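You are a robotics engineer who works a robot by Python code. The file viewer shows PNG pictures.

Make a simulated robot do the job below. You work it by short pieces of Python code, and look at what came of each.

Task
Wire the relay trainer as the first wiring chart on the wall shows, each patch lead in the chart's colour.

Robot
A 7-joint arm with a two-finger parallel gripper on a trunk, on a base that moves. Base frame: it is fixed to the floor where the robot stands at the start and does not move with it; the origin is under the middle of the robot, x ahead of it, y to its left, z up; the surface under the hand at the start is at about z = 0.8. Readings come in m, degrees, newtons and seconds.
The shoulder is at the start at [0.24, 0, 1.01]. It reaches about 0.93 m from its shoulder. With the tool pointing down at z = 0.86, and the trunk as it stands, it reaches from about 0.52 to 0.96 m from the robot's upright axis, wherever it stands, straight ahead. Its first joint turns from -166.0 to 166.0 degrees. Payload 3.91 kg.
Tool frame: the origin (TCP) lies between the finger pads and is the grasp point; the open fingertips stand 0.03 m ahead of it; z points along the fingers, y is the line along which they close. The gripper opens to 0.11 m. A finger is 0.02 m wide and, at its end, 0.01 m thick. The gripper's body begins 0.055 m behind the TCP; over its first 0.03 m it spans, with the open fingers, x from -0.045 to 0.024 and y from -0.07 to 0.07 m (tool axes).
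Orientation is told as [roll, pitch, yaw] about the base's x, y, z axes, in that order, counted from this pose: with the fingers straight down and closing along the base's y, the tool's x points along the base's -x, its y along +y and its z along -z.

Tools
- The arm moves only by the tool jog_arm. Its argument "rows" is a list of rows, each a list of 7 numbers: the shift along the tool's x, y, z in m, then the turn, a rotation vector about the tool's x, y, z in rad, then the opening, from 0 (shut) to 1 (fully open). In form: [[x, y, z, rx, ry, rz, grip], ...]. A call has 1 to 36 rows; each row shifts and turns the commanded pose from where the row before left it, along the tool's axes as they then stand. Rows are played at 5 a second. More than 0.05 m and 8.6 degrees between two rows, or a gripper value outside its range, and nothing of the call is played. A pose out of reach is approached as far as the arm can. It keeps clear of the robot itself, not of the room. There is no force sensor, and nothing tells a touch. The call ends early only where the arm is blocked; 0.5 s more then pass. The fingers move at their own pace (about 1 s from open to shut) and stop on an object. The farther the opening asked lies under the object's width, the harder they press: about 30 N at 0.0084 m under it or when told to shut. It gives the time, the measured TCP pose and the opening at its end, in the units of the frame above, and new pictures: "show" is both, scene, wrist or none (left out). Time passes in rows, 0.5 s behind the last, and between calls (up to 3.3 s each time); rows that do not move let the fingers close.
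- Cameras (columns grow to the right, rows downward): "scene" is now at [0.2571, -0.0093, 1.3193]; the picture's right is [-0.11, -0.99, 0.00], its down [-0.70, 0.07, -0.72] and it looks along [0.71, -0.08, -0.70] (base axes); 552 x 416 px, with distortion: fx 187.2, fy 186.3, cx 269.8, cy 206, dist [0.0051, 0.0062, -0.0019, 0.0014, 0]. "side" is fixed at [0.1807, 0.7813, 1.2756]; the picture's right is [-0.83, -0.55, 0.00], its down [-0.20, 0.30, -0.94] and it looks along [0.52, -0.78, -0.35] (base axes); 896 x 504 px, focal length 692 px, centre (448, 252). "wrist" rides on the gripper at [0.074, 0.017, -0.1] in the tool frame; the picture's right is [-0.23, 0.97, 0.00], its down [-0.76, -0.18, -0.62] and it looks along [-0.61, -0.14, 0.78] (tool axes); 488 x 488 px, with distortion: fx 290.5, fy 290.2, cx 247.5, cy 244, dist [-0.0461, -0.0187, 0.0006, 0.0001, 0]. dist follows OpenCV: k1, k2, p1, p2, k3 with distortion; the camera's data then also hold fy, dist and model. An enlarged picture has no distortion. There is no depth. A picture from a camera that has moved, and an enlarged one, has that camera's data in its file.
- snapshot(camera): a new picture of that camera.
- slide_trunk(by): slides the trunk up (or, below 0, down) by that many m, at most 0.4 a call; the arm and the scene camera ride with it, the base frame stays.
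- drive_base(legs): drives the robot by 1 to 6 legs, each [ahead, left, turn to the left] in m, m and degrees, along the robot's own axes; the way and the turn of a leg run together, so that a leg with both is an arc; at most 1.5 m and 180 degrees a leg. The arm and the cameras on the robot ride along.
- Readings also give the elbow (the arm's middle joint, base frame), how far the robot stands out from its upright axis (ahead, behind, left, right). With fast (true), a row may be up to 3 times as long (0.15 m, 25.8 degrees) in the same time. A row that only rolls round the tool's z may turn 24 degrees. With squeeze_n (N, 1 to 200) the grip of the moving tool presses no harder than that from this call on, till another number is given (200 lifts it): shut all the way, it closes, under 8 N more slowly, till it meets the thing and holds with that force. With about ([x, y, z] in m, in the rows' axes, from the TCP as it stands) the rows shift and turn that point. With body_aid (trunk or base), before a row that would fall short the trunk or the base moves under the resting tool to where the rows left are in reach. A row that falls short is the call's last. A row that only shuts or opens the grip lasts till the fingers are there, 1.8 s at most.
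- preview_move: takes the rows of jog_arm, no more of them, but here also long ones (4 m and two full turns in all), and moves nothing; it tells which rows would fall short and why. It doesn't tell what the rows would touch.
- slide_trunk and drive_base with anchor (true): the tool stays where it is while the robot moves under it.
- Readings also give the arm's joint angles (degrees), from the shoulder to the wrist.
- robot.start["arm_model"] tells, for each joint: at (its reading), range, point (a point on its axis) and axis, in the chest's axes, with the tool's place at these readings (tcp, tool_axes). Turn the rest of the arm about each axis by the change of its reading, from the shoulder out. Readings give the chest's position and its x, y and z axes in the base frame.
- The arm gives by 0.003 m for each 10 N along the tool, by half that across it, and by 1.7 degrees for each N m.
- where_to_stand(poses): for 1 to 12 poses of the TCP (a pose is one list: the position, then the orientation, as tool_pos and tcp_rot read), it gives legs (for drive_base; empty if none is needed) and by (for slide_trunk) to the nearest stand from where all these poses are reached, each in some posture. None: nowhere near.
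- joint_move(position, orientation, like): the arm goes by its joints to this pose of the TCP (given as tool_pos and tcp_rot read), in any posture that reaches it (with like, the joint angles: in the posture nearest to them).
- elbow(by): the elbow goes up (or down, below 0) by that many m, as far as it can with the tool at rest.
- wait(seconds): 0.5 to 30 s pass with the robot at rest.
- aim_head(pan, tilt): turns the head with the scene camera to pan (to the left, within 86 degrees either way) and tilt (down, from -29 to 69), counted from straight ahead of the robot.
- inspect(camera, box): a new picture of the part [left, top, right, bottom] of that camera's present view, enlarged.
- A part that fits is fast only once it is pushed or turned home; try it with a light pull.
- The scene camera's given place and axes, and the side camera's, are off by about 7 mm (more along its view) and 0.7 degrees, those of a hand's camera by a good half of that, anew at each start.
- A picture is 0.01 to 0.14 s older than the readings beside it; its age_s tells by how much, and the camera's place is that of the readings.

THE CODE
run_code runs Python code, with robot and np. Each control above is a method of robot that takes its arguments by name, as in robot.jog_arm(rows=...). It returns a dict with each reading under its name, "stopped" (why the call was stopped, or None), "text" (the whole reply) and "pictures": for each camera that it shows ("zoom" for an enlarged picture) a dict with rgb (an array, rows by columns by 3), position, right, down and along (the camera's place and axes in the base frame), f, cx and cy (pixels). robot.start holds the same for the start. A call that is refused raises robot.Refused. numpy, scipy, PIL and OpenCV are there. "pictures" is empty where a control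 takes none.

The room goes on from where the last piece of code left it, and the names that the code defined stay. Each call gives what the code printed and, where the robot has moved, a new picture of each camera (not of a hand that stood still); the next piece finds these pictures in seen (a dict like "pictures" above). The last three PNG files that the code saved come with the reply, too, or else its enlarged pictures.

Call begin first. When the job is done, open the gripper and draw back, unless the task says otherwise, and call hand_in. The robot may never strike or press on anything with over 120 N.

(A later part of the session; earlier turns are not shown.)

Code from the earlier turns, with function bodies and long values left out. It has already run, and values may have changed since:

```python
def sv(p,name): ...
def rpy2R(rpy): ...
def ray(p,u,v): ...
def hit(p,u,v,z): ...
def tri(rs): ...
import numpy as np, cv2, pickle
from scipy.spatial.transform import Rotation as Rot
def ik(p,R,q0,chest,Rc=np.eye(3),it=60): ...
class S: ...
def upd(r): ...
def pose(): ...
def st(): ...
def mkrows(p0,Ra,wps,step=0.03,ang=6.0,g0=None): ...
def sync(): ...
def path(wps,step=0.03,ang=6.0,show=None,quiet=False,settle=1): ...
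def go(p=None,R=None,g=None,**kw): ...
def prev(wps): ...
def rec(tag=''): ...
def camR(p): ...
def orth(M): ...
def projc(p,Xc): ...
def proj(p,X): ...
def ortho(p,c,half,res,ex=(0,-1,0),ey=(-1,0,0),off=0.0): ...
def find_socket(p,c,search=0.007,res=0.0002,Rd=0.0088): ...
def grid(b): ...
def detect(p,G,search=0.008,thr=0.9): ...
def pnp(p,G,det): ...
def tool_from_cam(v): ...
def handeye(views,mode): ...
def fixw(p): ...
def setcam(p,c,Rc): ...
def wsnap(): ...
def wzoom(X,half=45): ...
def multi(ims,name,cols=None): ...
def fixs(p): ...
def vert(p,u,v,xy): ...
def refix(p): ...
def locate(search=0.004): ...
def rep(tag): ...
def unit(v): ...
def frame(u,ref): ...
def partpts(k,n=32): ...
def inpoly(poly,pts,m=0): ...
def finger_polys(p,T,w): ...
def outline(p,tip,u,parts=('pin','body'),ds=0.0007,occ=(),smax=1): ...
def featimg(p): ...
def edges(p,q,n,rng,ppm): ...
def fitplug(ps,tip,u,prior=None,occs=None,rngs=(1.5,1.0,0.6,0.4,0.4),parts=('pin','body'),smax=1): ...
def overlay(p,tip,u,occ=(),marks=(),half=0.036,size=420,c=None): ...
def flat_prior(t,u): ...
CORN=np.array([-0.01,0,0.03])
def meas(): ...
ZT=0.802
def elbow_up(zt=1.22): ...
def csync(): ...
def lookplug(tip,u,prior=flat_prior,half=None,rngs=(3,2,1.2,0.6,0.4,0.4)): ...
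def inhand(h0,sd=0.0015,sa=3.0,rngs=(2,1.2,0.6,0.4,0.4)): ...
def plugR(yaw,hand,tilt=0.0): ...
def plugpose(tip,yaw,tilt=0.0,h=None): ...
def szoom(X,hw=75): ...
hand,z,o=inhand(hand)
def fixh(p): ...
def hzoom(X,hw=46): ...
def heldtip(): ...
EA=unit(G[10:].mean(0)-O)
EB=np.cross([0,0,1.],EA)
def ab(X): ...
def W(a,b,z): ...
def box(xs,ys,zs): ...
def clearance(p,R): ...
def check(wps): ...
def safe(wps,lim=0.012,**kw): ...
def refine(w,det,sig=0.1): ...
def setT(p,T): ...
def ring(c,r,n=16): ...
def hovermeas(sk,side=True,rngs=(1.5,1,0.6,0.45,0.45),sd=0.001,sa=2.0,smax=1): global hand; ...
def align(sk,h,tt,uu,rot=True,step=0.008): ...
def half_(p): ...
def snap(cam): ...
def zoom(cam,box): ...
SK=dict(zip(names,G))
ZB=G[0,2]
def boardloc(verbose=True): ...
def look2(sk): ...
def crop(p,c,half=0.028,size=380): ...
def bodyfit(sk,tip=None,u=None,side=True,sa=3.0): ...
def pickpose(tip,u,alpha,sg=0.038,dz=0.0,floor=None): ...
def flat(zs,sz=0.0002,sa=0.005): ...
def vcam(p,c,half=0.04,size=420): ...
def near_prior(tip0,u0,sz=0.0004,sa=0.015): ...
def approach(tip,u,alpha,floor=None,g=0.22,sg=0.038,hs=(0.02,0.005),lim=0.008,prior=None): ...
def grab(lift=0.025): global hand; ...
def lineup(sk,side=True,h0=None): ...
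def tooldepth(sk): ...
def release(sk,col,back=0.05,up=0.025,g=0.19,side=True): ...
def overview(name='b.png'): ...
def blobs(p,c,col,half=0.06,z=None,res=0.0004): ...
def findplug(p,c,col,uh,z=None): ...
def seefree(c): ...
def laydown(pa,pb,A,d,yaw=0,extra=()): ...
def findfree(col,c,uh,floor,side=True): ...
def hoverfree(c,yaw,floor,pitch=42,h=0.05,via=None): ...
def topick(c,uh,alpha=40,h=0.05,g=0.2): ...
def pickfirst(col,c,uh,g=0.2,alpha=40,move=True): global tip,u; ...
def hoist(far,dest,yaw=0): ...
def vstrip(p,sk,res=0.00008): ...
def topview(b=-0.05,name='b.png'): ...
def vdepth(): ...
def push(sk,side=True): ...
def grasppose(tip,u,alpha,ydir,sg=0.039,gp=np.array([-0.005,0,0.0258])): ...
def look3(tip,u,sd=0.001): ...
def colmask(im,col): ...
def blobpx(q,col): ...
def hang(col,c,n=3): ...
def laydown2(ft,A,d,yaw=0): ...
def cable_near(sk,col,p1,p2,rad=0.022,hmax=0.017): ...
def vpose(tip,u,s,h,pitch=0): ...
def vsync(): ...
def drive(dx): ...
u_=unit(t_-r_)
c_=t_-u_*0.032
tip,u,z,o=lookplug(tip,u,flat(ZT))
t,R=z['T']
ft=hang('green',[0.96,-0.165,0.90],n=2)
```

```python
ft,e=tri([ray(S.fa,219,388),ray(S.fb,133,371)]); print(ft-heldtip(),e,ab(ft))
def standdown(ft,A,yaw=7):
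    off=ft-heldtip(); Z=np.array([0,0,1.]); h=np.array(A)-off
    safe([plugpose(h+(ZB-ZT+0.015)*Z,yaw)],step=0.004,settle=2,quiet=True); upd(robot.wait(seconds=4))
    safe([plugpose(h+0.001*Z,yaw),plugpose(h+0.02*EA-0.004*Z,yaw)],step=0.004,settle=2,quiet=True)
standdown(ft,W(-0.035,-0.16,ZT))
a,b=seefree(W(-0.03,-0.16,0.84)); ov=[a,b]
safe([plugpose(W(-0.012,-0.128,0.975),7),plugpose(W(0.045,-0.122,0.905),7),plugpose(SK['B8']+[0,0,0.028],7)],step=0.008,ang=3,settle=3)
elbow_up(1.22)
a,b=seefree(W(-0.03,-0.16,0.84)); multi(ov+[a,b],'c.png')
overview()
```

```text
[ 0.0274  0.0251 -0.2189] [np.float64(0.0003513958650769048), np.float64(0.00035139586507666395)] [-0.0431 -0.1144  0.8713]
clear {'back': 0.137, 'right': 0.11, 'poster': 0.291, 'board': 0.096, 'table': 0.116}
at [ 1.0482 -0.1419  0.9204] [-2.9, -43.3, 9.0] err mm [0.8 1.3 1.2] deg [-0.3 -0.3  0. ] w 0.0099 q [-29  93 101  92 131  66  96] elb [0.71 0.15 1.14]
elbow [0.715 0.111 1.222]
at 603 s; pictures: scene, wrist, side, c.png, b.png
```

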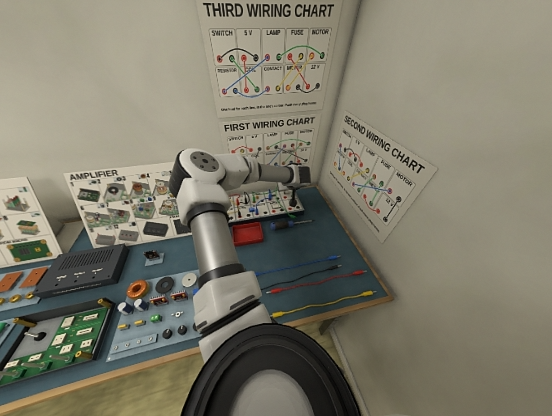

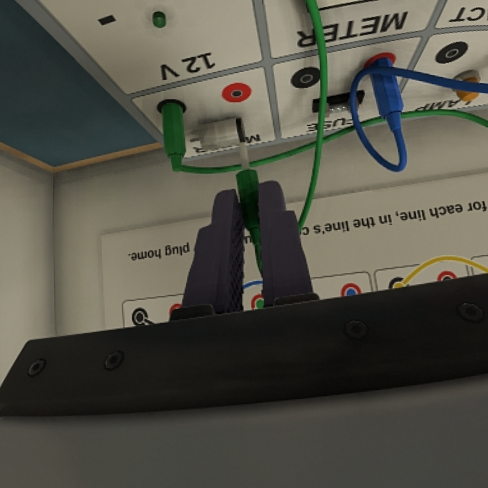

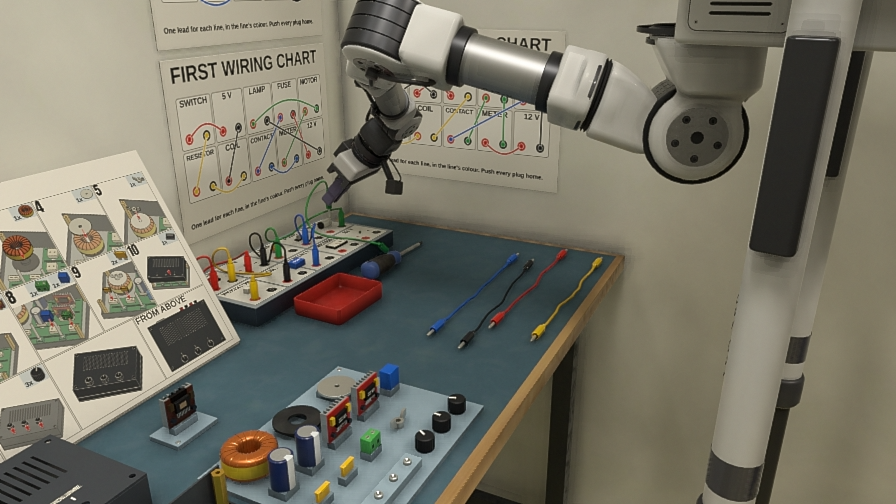

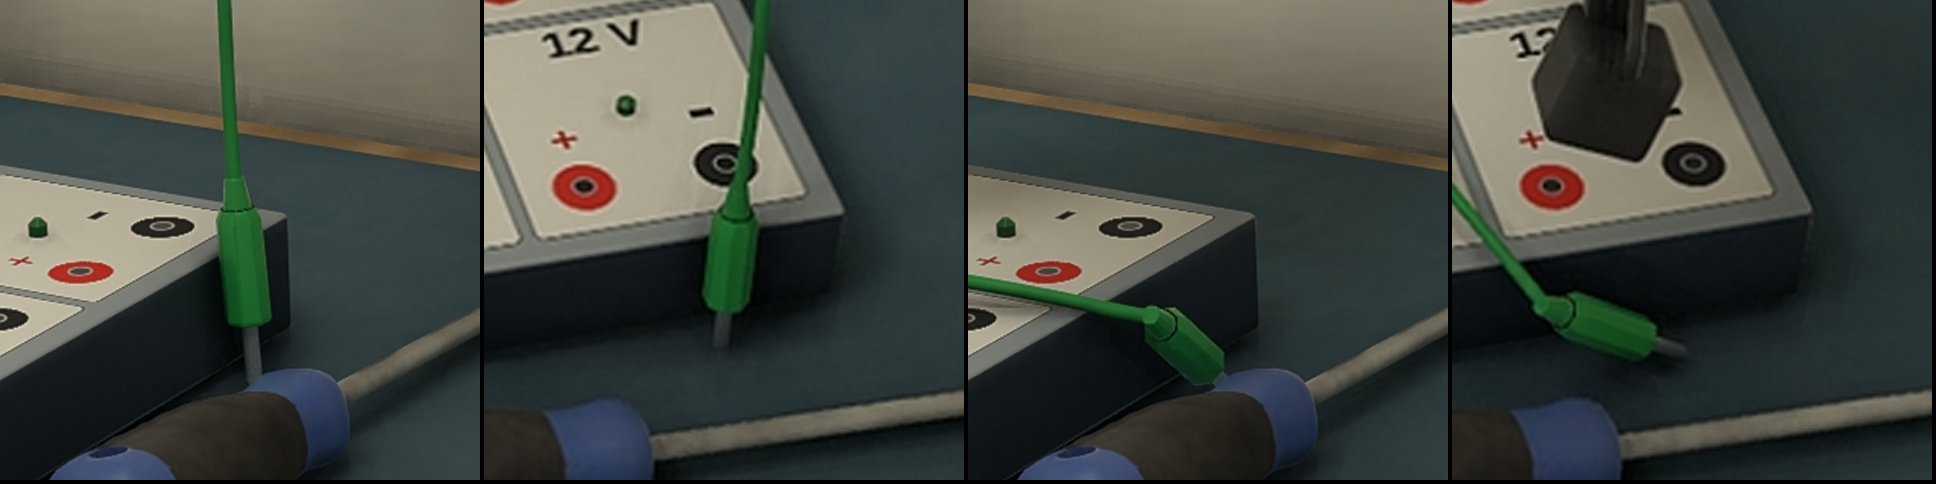

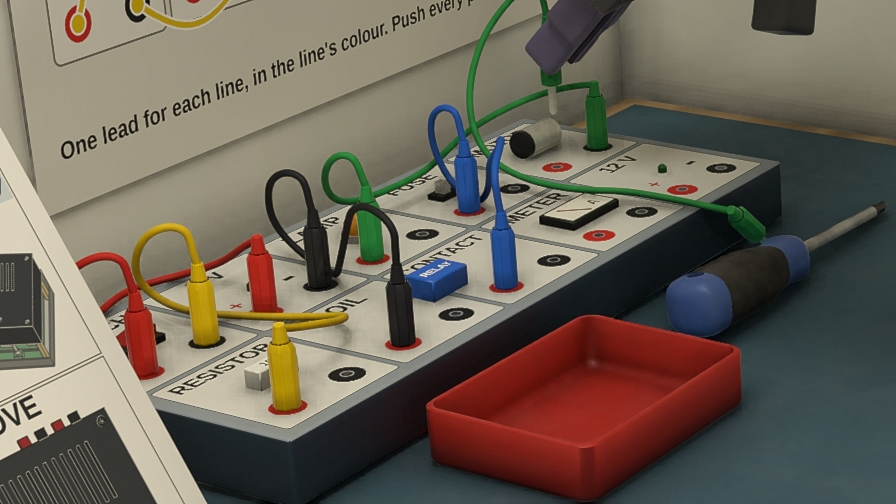

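```python
safe([plugpose(W(0.03,-0.125,0.93),7),plugpose(W(-0.04,-0.15,1.0),7),plugpose(W(-0.06,-0.16,1.09),7)],step=0.01,ang=3,settle=3)
overview('c.png')
safe([plugpose([0.765,0.03,1.09],50)],step=0.015,ang=4,settle=2); upd(robot.wait(seconds=4))
a,b=seefree([0.78,0.06,0.89]); multi([a,b],'a.png')
```

```text
clear {'back': 0.142, 'right': 0.126, 'poster': 0.293, 'board': 0.105, 'table': 0.123}
at [ 0.9125 -0.1862  1.1469] [-2.6, -42.8, 8.9] err mm [0.8 0.9 1.1] deg [-0.2  0.2  0.1] w 0.0099 q [-32 111  78 111 109  89  92] elb [0.68 0.15 1.26]
clear {'back': 0.289, 'right': 0.143, 'poster': 0.432, 'board': 0.357, 'table': 0.343}
at [0.7517 0.0135 1.1458] [-2.7, -42.7, 51.8] err mm [1.5 0.5 0. ] deg [-0.4  0.  -0. ] w 0.0099 q [-60 116  66 136  91 112  55] elb [0.57 0.26 1.3 ]
at 619 s; pictures: scene, wrist, side, c.png, a.png
```

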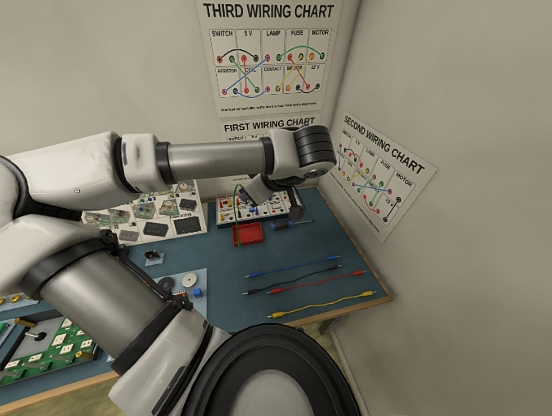

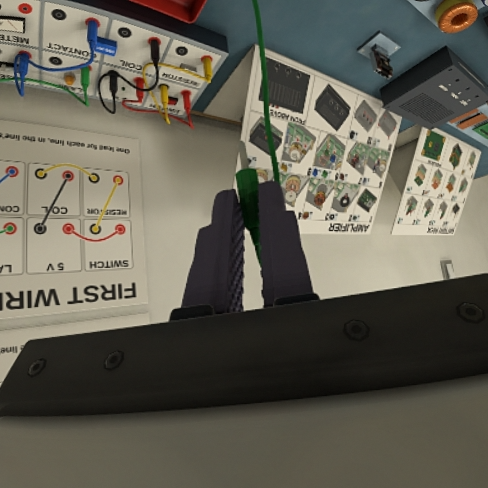

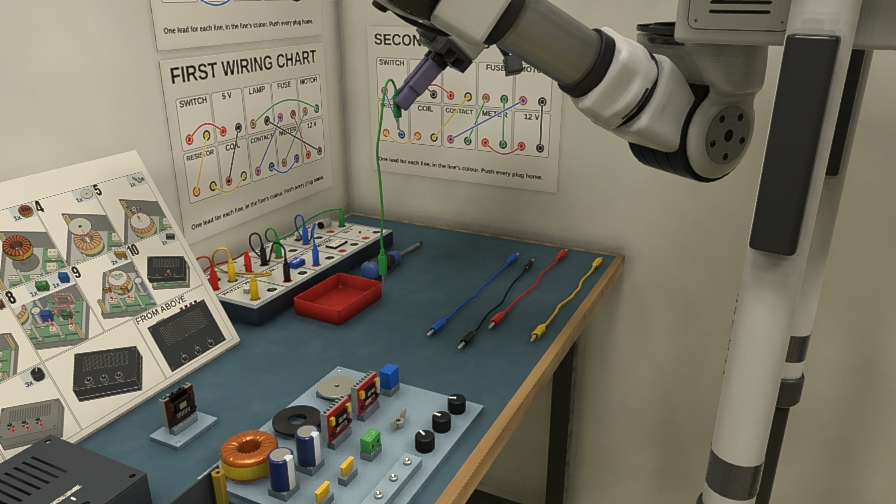

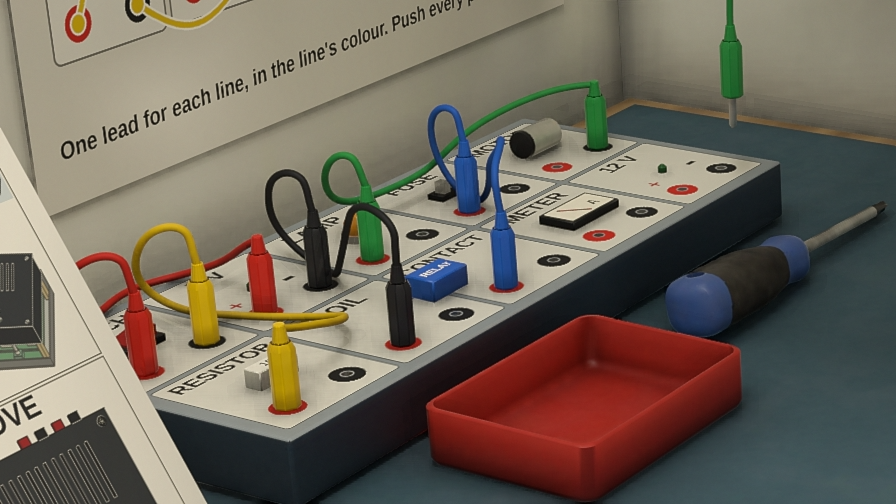

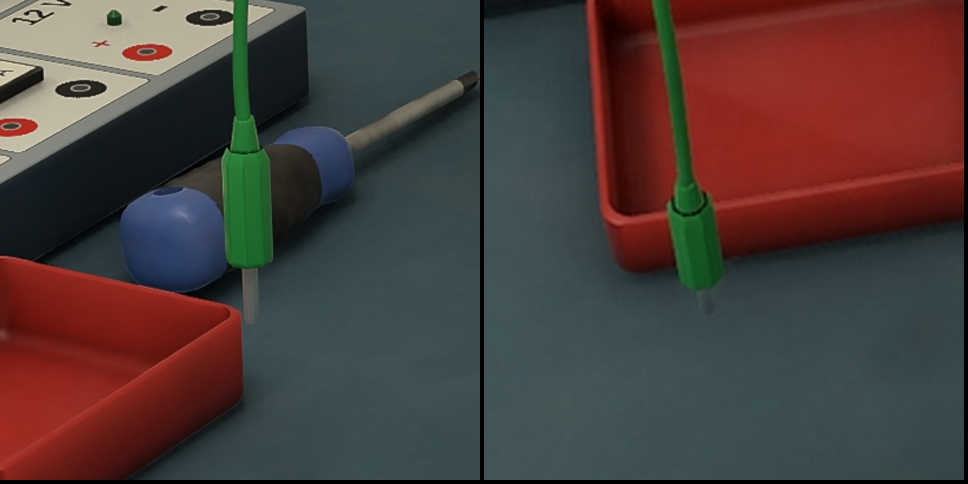

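```python
uu=unit([0.09,-1,0]); al=np.degrees(np.arctan2(hand[1][0],hand[1][2])); Rl=rpy2R([0,90-al,95]); pl=np.array([0.795,-0.275,ZT+0.0075])-Rl@hand[0]
safe([plugpose([0.765,0.03,1.022],50),plugpose([0.768,-0.03,0.98],55),([0.775,-0.13,0.95],rpy2R([0,10,80])),(pl+[0,0.01,0.04],Rl),(pl,Rl,None,0.006)],step=0.012,ang=5,settle=2)
go(g=0.25,settle=1,quiet=True); go(S.p+[0,0,0.06],step=0.015,settle=2)
elbow_up(1.15); drive(-0.055)
sv(fixs(zoom('side',[360,220,640,378])),'a.png')
```

```text
clear {'back': 0.319, 'right': 0.179, 'poster': 0.284, 'board': 0.109, 'table': 0.035}
at [ 0.794  -0.2182  0.8325] [0.2, 47.4, 95.4] err mm [2.5 1.1 0.5] deg [-0.5  0.1  0.3] w 0.0099 q [-55  62  99 118  99  52  27] elb [0.59 0.24 0.95]
at [ 0.7927 -0.2192  0.8923] [0.2, 47.3, 95.4] err mm [1.2 0.1 0.3] deg [-0.4  0.1  0.3] w 0.0277 q [-54  65  92 121  96  56  22] elb [0.6  0.24 0.98]
elbow [0.65  0.245 1.15 ]
base [0.0873, 0.0002, 0.4] None
at 634 s; pictures: scene, wrist, side, a.png
```

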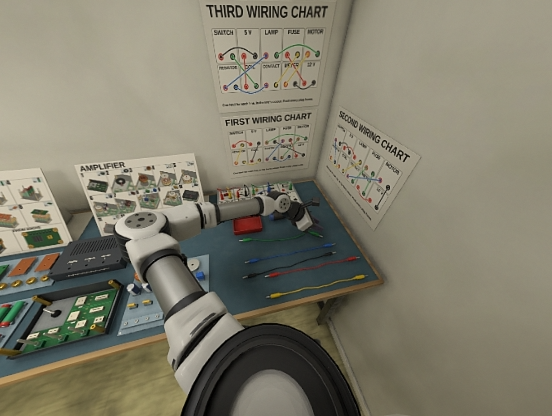

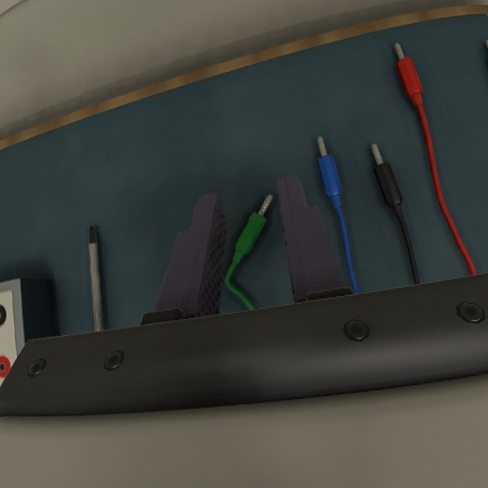

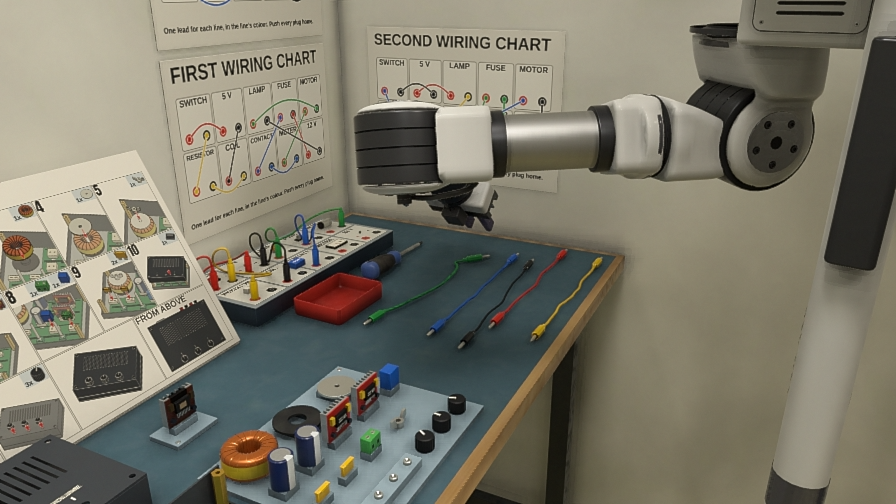

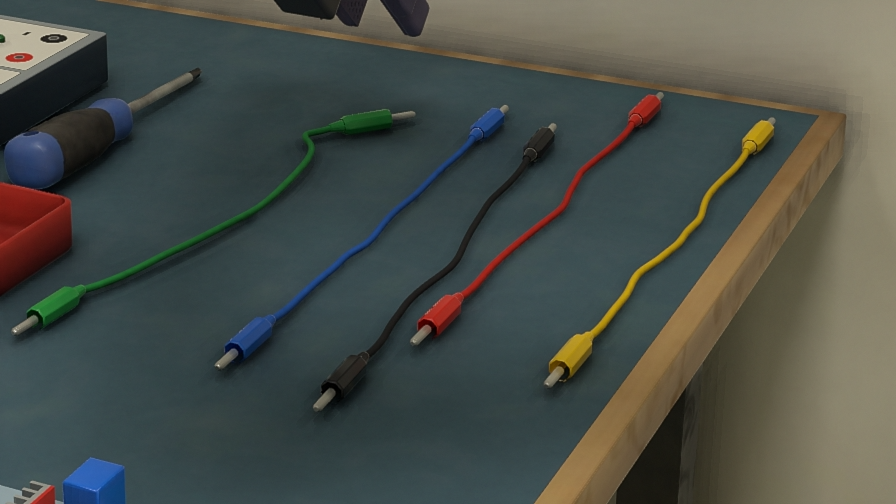

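```python
s0=robot.start['pictures']['side']['rgb']; s1=snap('side')['rgb']
df=cv2.GaussianBlur(np.abs(s0.astype(np.float32)-s1).max(2),(0,0),1)
multi([s0[250:504,0:520],s1[250:504,0:520],np.repeat(np.clip(df[250:504,0:520]*4,0,255).astype(np.uint8)[...,None],3,2)],'a.png')
def path(wps,step=0.03,ang=6.0,show=None,quiet=False,settle=1):
    wps=[(w[0],w[1],S.grip if (len(w)<3 or w[2] is None) else w[2],w[3] if len(w)>3 else None) for w in wps]
    rows,p,R=mkrows(S.p,S.R,wps,step,ang); g=rows[-1][6]
    n=len(rows); rows+=[[0,0,0,0,0,0,g]]*settle; i=0
    while i<len(rows):
        e=S.last['elbow'][2]; k=36 if (n<=8 or step<0.007) else (8 if e<1.16 else 14)
        if len(rows)-i<=k+settle and len(rows)-i<=36: k=len(rows)-i
        r=upd(robot.jog_arm(rows=rows[i:i+k])); i+=k
        if r['stopped']:
            S.grip=g; print('STOPPED',r['text']); sync(); raise RuntimeError('stopped')
        if i<len(rows) and r['elbow'][2]<1.09: upd(robot.elbow(by=float(1.16-r['elbow'][2])))
    S.p,S.R,S.grip=p,R,g
    pm,Rm=pose(); S.err=(pm-p,np.degrees(Rot.from_matrix(Rm@R.T).as_rotvec()))
    if not quiet: print('at',np.round(pm,4),r['tcp_rot'],'err mm',np.round(S.err[0]*1e3,1),'w',r['grip_width'],'q',np.round(r['joint angles']).astype(int),'elb',np.round(r['elbow'],2))
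    if np.linalg.norm(S.err[0])>0.012: print('BIG ERR',r['text']); raise RuntimeError('big error')
    return r
c_=[0.678,-0.344]; u_=unit([0.1,-0.99,0])
p,R=pickpose(np.array([*c_,0.8075])+u_*0.032,u_,40,dz=0.05); safe([(p,R,0.2)],step=0.025,settle=3); elbow_up(1.13)
pickfirst('red',c_,u_,move=False)
```

```text
clear {'back': 0.336, 'right': 0.098, 'poster': 0.319, 'board': 0.143, 'table': 0.077}
at [ 0.6767 -0.3203  0.8787] [0.3, 50.1, 96.1] err mm [1.  1.3 1. ] w 0.0218 q [-35  91 111 126 118  24 -20] elb [0.64 0.18 1.12]
blob [ 0.6773 -0.3433  0.8075] [ 0.1088 -0.9941  0.    ] 359 off [-1.  1.]
plug tip [ 0.6811 -0.375   0.8077] u [ 0.1114 -0.9938  0.0045] inl [(143, 150)] moved [0.4 0.  0.2]
plug tip [ 0.6809 -0.3753  0.8078] u [ 0.112  -0.9937  0.0062] inl [(141, 149)] moved [-0.2 -0.3  0.1]
plug tip [ 0.681  -0.3743  0.8077] u [ 0.111  -0.9938  0.0044] inl [(143, 150)] moved [ 0.   1.  -0.1]
corner [ 0.677  -0.3375  0.8006] grasp pt in tool [-5.3  0.2 24.8] elbow [0.6395, 0.1758, 1.0803]
q [-34.2, 83.6, 115.4, 122.3, 126.3, 23.8, -20.8]
width 0.0098
in hand tip [19.2948  0.1944 54.4358] u [ 0.6548 -0.0054  0.7558] alpha 40.9 grasp pt [-5.5887  0.3999 25.717 ] [(79, 82)]
at 643 s; pictures: scene, wrist, side, a.png, c.png
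```

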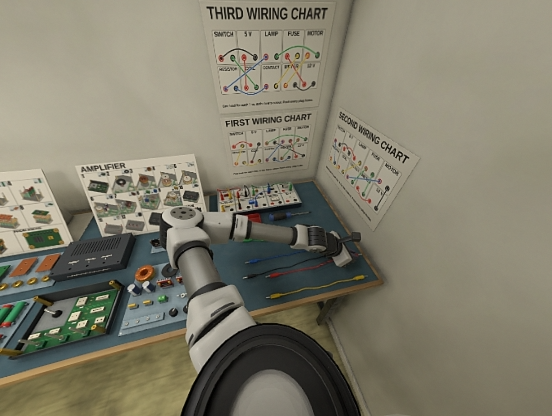

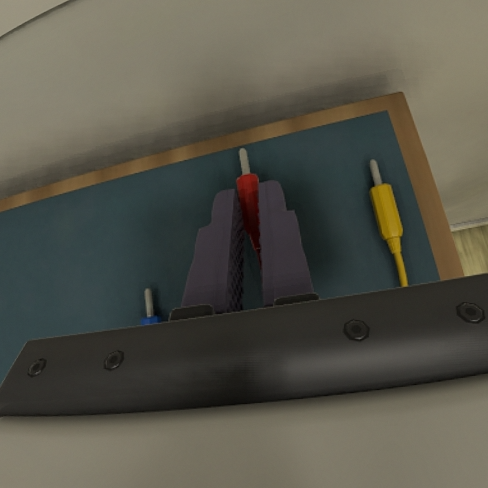

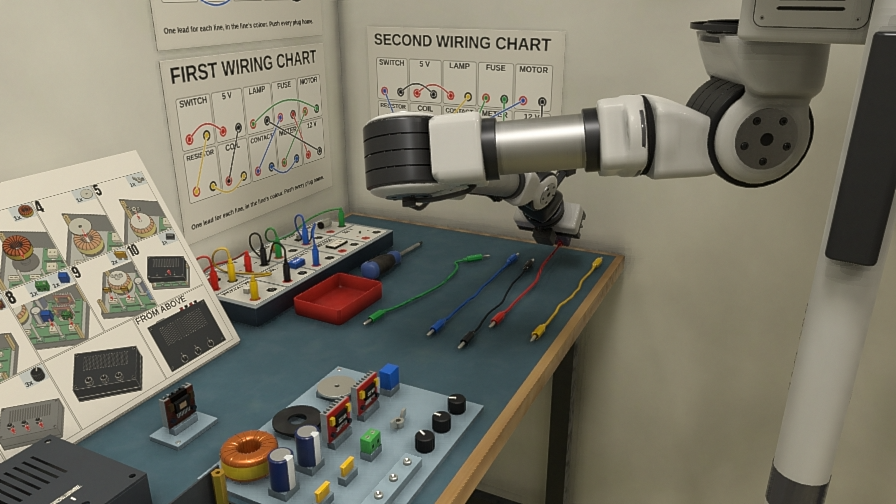

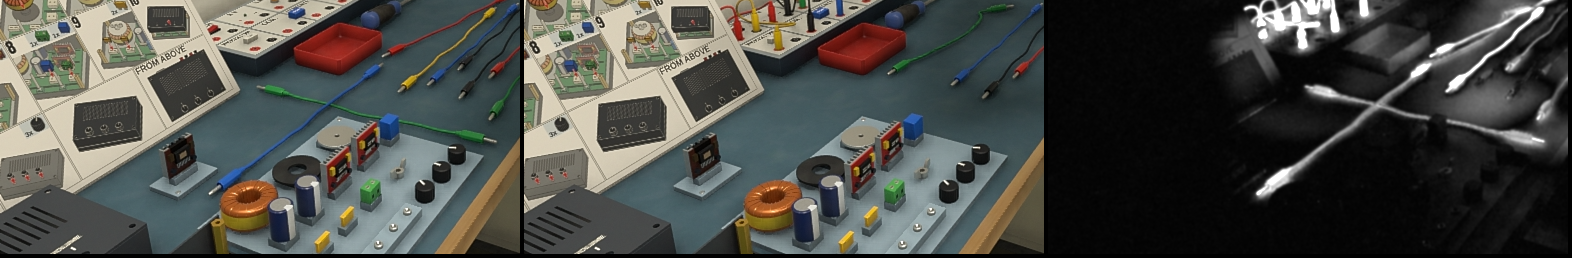

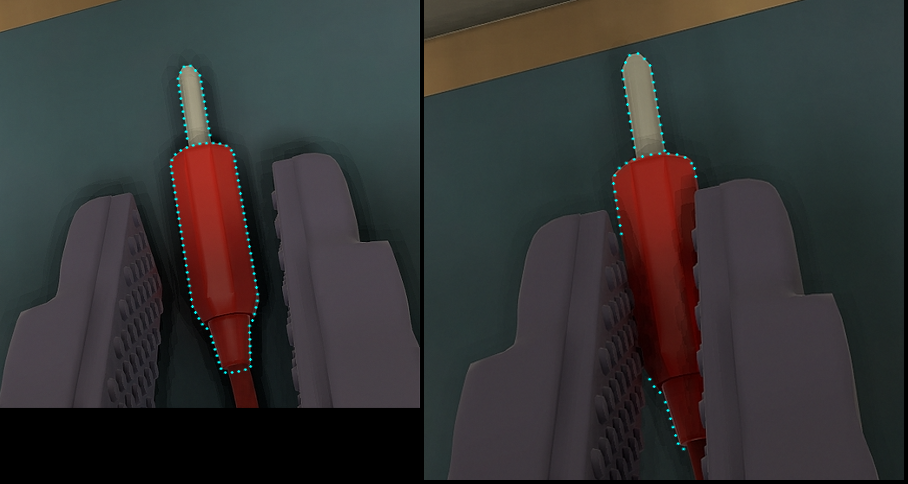

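```python
hoist([0.645,-0.07],[0.965,-0.205],yaw=30); upd(robot.wait(seconds=5))
a,b=seefree([0.99,-0.185,0.89]); multi([a,b],'a.png')
```

```text
clear {'back': 0.23, 'right': 0.047, 'poster': 0.426, 'board': 0.239, 'table': 0.064}
at [ 0.946  -0.2157  1.1402] [0.4, -40.9, 29.6] err mm [-1.   0.3  1.4] w 0.0098 q [-12 113  93  79 108  96  86] elb [0.66 0.04 1.27]
at 661 s; pictures: scene, wrist, side, a.png
```

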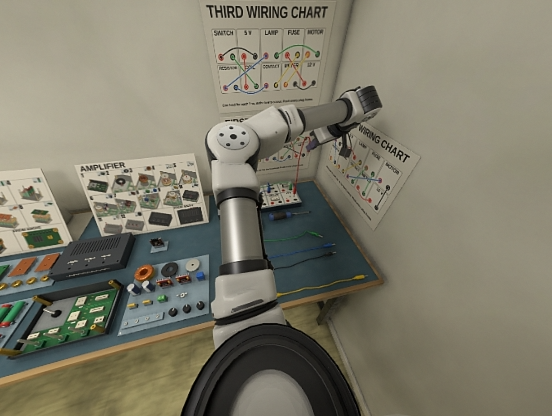

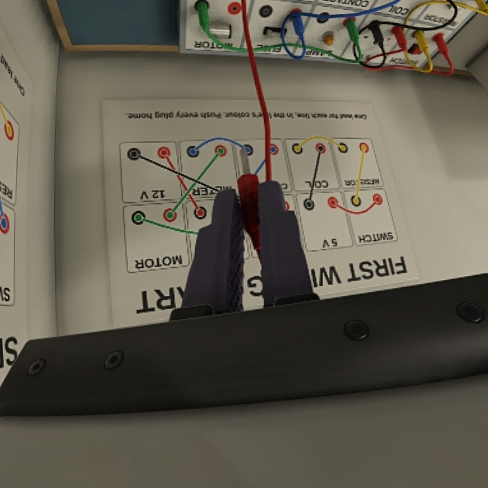

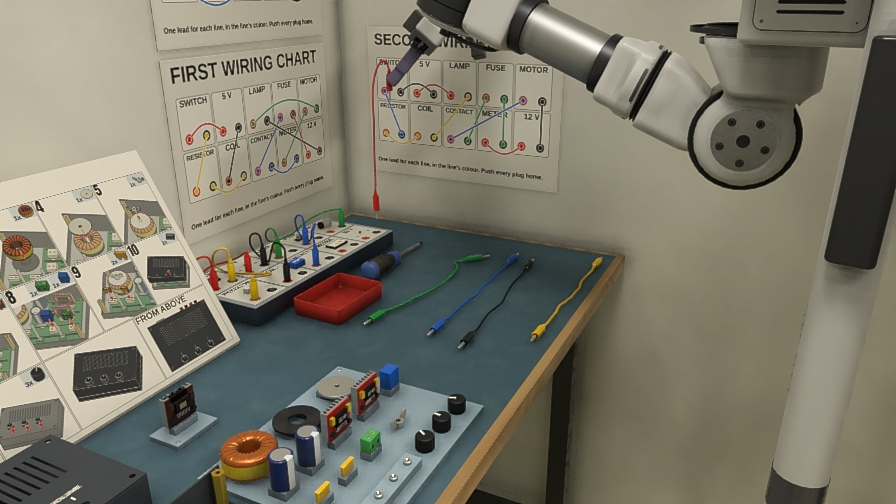

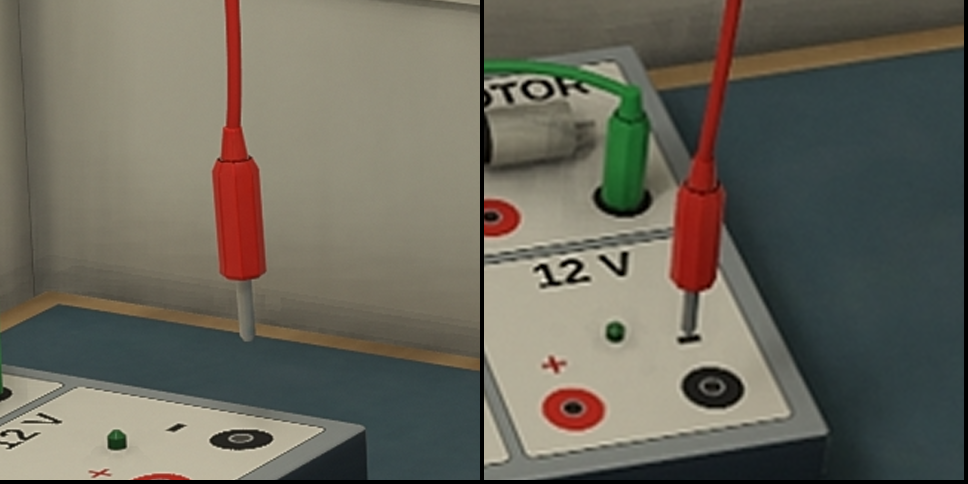

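```python
ft,e=tri([ray(S.fa,248,342),ray(S.fb,689-484,338)]); print(ft-heldtip(),e,ab(ft))
laydown2(ft,W(0.004,-0.186,ZB),unit(EB-0.08*EA),yaw=30)
safe([plugpose(W(-0.02,-0.10,0.94),30)],step=0.008,settle=2)
overview('c.png')
safe([plugpose(W(0.03,-0.10,0.90),30)],step=0.008,settle=2)
overview(); sv(hzoom(W(0.03,-0.11,0.86),40),'a.png')
```

```text
[ 0.0168  0.0288 -0.22  ] [np.float64(0.0005891196147498444), np.float64(0.000589119614749945)] [-0.0126 -0.1574  0.8668]
clear {'back': 0.218, 'right': 0.093, 'poster': 0.331, 'board': 0.187, 'table': 0.197}
at [ 0.948  -0.1321  0.9938] [0.3, -40.8, 29.5] err mm [-0.5 -0.9  0. ] w 0.0098 q [-24 103 100  94 118  87  78] elb [0.66 0.12 1.21]
clear {'back': 0.168, 'right': 0.131, 'poster': 0.303, 'board': 0.144, 'table': 0.157}
at [ 0.9981 -0.1244  0.9529] [0.3, -40.8, 29.5] err mm [-0.   0.7 -0.9] w 0.0098 q [-21  99 104  83 120  80  83] elb [0.67 0.1  1.18]
at 678 s; pictures: scene, wrist, side, c.png, b.png, a.png
```

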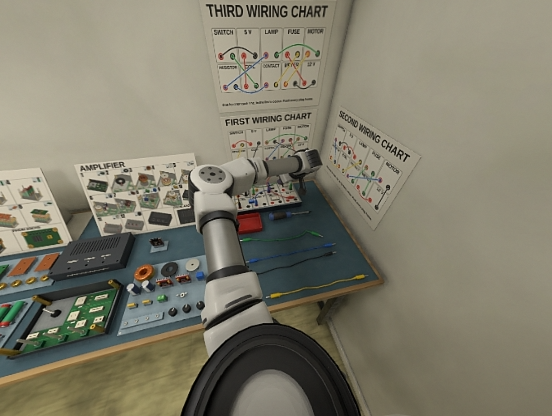

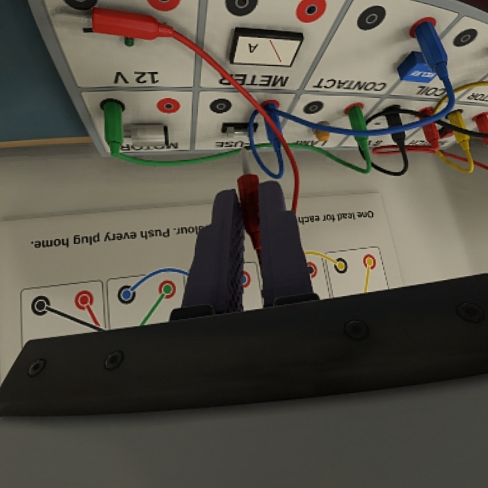

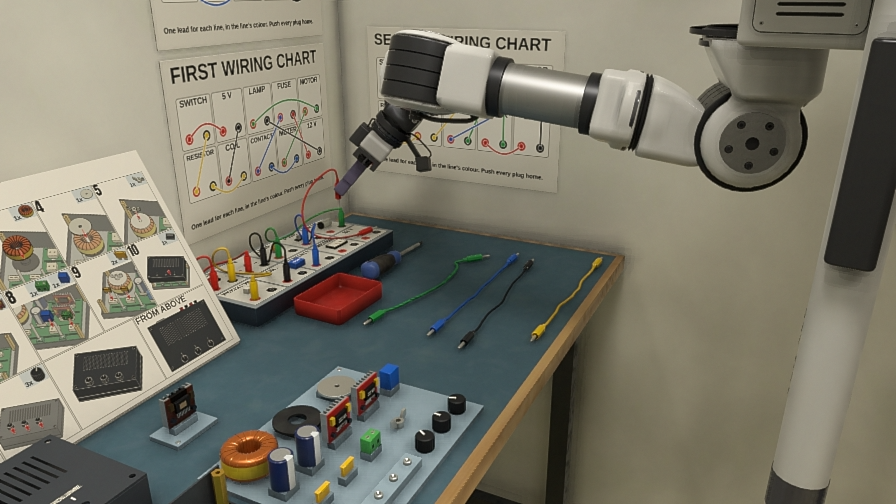

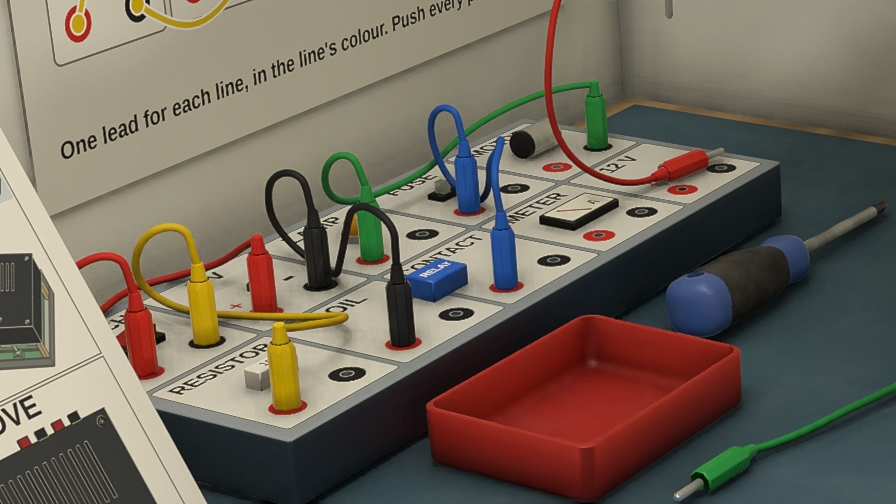

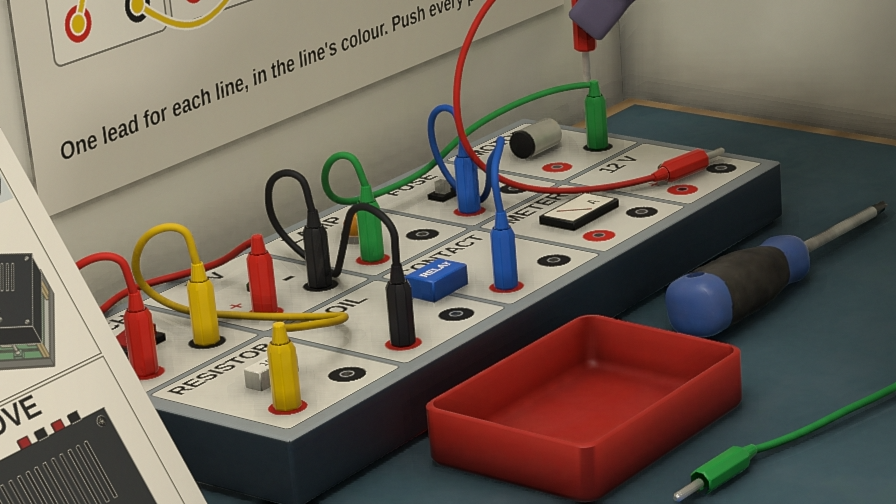

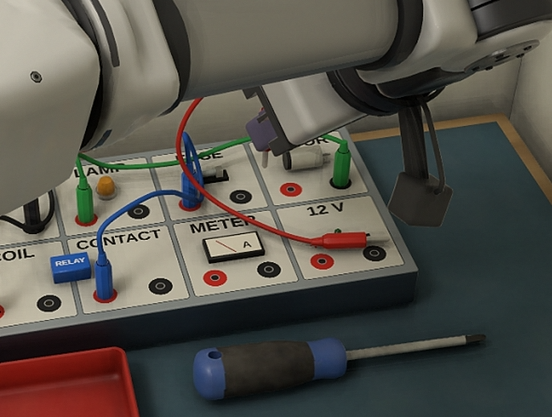

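```python
safe([plugpose(W(0.045,-0.11,0.89),5),plugpose(W(0.08,-0.103,0.875),3),plugpose(SK['B7']+[0,0,0.025],3)],step=0.008,ang=3,settle=3)
elbow_up(1.22); overview(); sv(hzoom(W(0.06,-0.1,0.86),40),'c.png')
```

```text
clear {'back': 0.132, 'right': 0.136, 'poster': 0.253, 'board': 0.095, 'table': 0.117}
at [ 1.0444 -0.1046  0.9125] [0.3, -40.9, 2.9] err mm [ 0.2  0.1 -1.7] w 0.0098 q [-27  95 106  80 122  56 109] elb [0.66 0.14 1.15]
elbow [0.662 0.112 1.214]
at 683 s; pictures: scene, wrist, side, b.png, c.png
```

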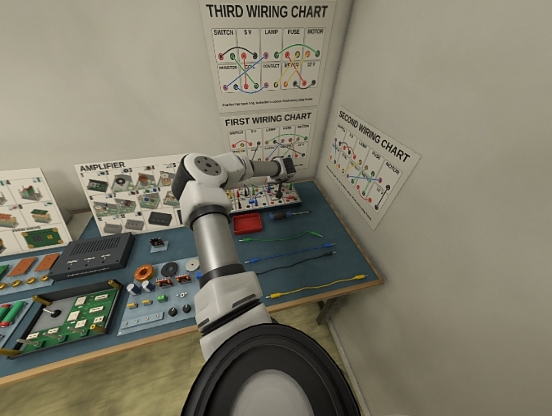

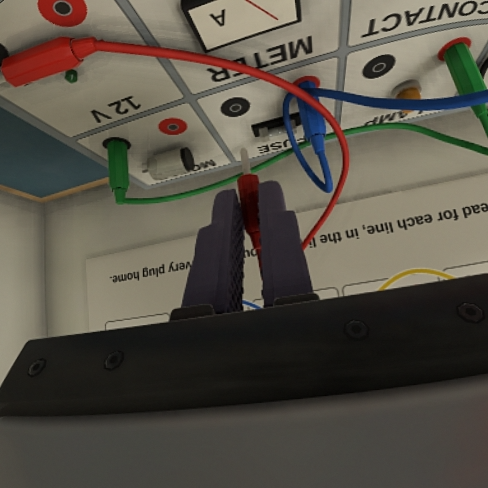

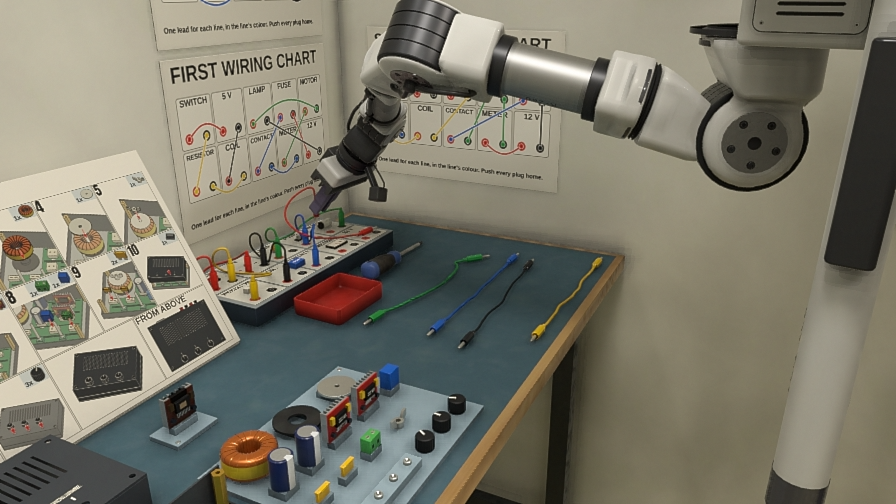

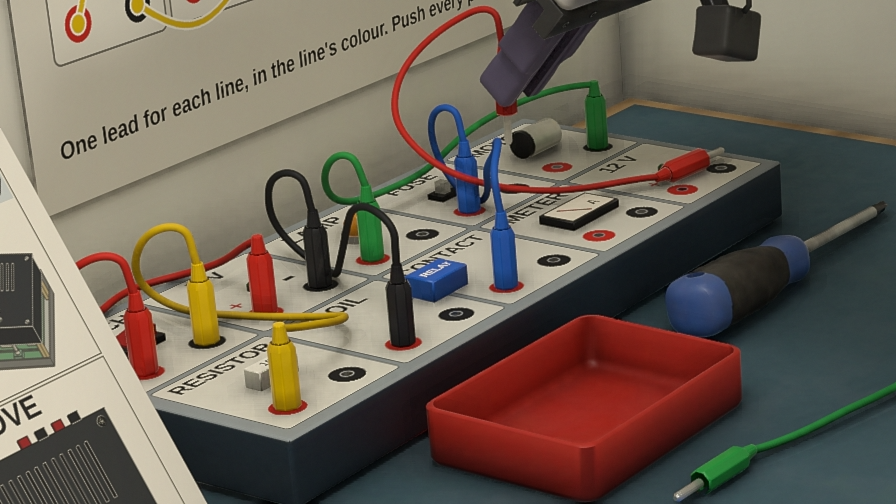

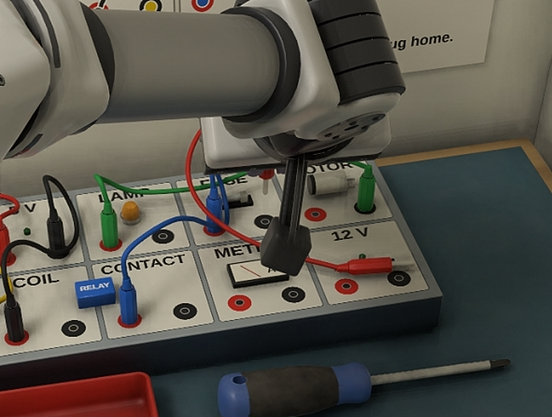

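```python
safe([plugpose(W(0.05,-0.11,0.92),3),plugpose(W(0.04,-0.15,0.93),0),plugpose(W(0.085,-0.16,0.905),-5),plugpose(W(0.085,-0.14,0.88),-5)],step=0.008,ang=3,settle=3)
overview('c.png')
safe([plugpose(W(0.075,-0.12,0.865),-3),plugpose(SK['B7']+[0,0,0.022],0)],step=0.006,ang=3,settle=3)
elbow_up(1.22); overview()
```

```text
clear {'back': 0.124, 'right': 0.134, 'poster': 0.256, 'board': 0.102, 'table': 0.123}
at [ 1.0549 -0.1432  0.933 ] [0.5, -40.9, -5.1] err mm [ 0.3  2.6 -0.8] w 0.0098 q [-21 103 115  76 109  46 115] elb [0.67 0.1  1.2 ]
clear {'back': 0.125, 'right': 0.156, 'poster': 0.249, 'board': 0.092, 'table': 0.114}
at [ 1.0431 -0.102   0.9104] [0.0, -41.0, -0.3] err mm [-1.   1.5 -0.8] w 0.0098 q [-26 103 117  81 114  46 107] elb [0.66 0.13 1.2 ]
at 693 s; pictures: scene, wrist, side, c.png, b.png
```

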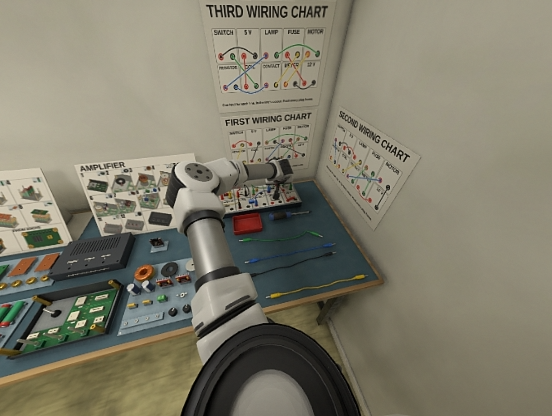

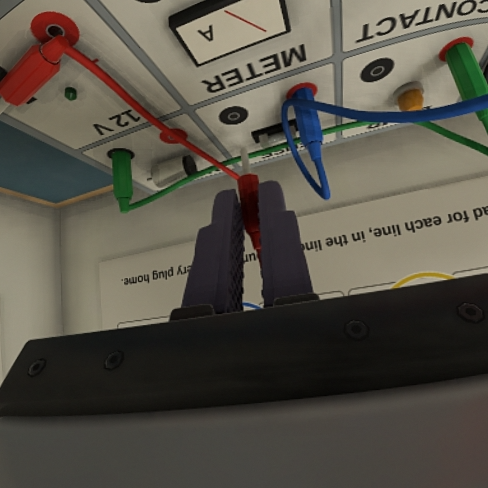

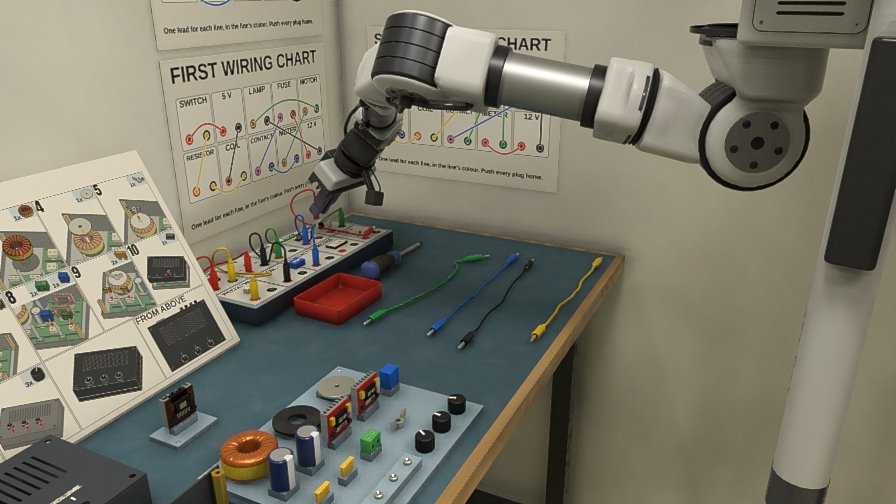

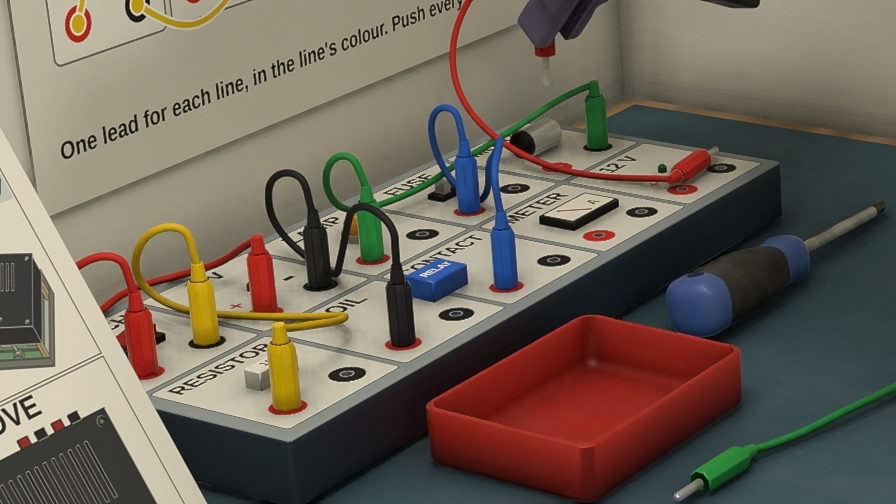

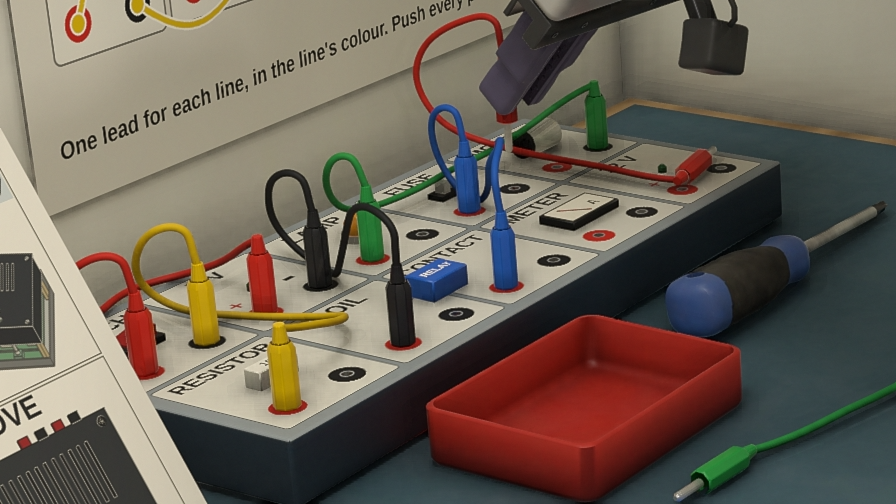

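```python
lineup('B7')
zw=setT(zoom('wrist',[130,60,330,260]),S.T); zs=S.zz[1]
multi([zw,zs['rgb'][:,150:750]],'b.png')
cable_near('B7','red',zw,zs,rad=0.03,hmax=0.02)
```

```text
sockets ['B7', 'B5'] corr mm [-0.8 -0.1 -0.2] maxres 0.2
  tip-socket mm [-0.66  2.64 21.17] tilt deg [-0.5  1.1] inl [(78, 80), (65, 75)] hand tip [19.1  0.8 55.3] alpha 41.4
  sockets ['B7', 'B5'] corr mm [-0.5  0.4 -0. ] maxres 0.3
  tip-socket mm [ 0.3  -0.48  8.09] tilt deg [0.5 0.2] inl [(73, 80), (53, 72)] hand tip [19.1  0.8 55.1] alpha 40.8
  sockets ['B7', 'B5'] corr mm [-0.9 -0.1 -0.2] maxres 0.3
  tip-socket mm [-0.04 -0.65  3.51] tilt deg [0.5 0.3] inl [(73, 80), (52, 72)] hand tip [19.1  0.8 55. ] alpha 40.8
b -20 a [-29.3 -23.   12. ] h 15.7
b -15 a [19.9 28.1 29.5] h 16.4
b -10 a [19.7 25.3 29.5] h 18.5
b -5 a [ 0.1  4.6 23.5] h 19.2
b 0 a [-0.3  1.5  4. ] h 19.9
at 694 s; pictures: scene, wrist, side, a.png, b.png
```

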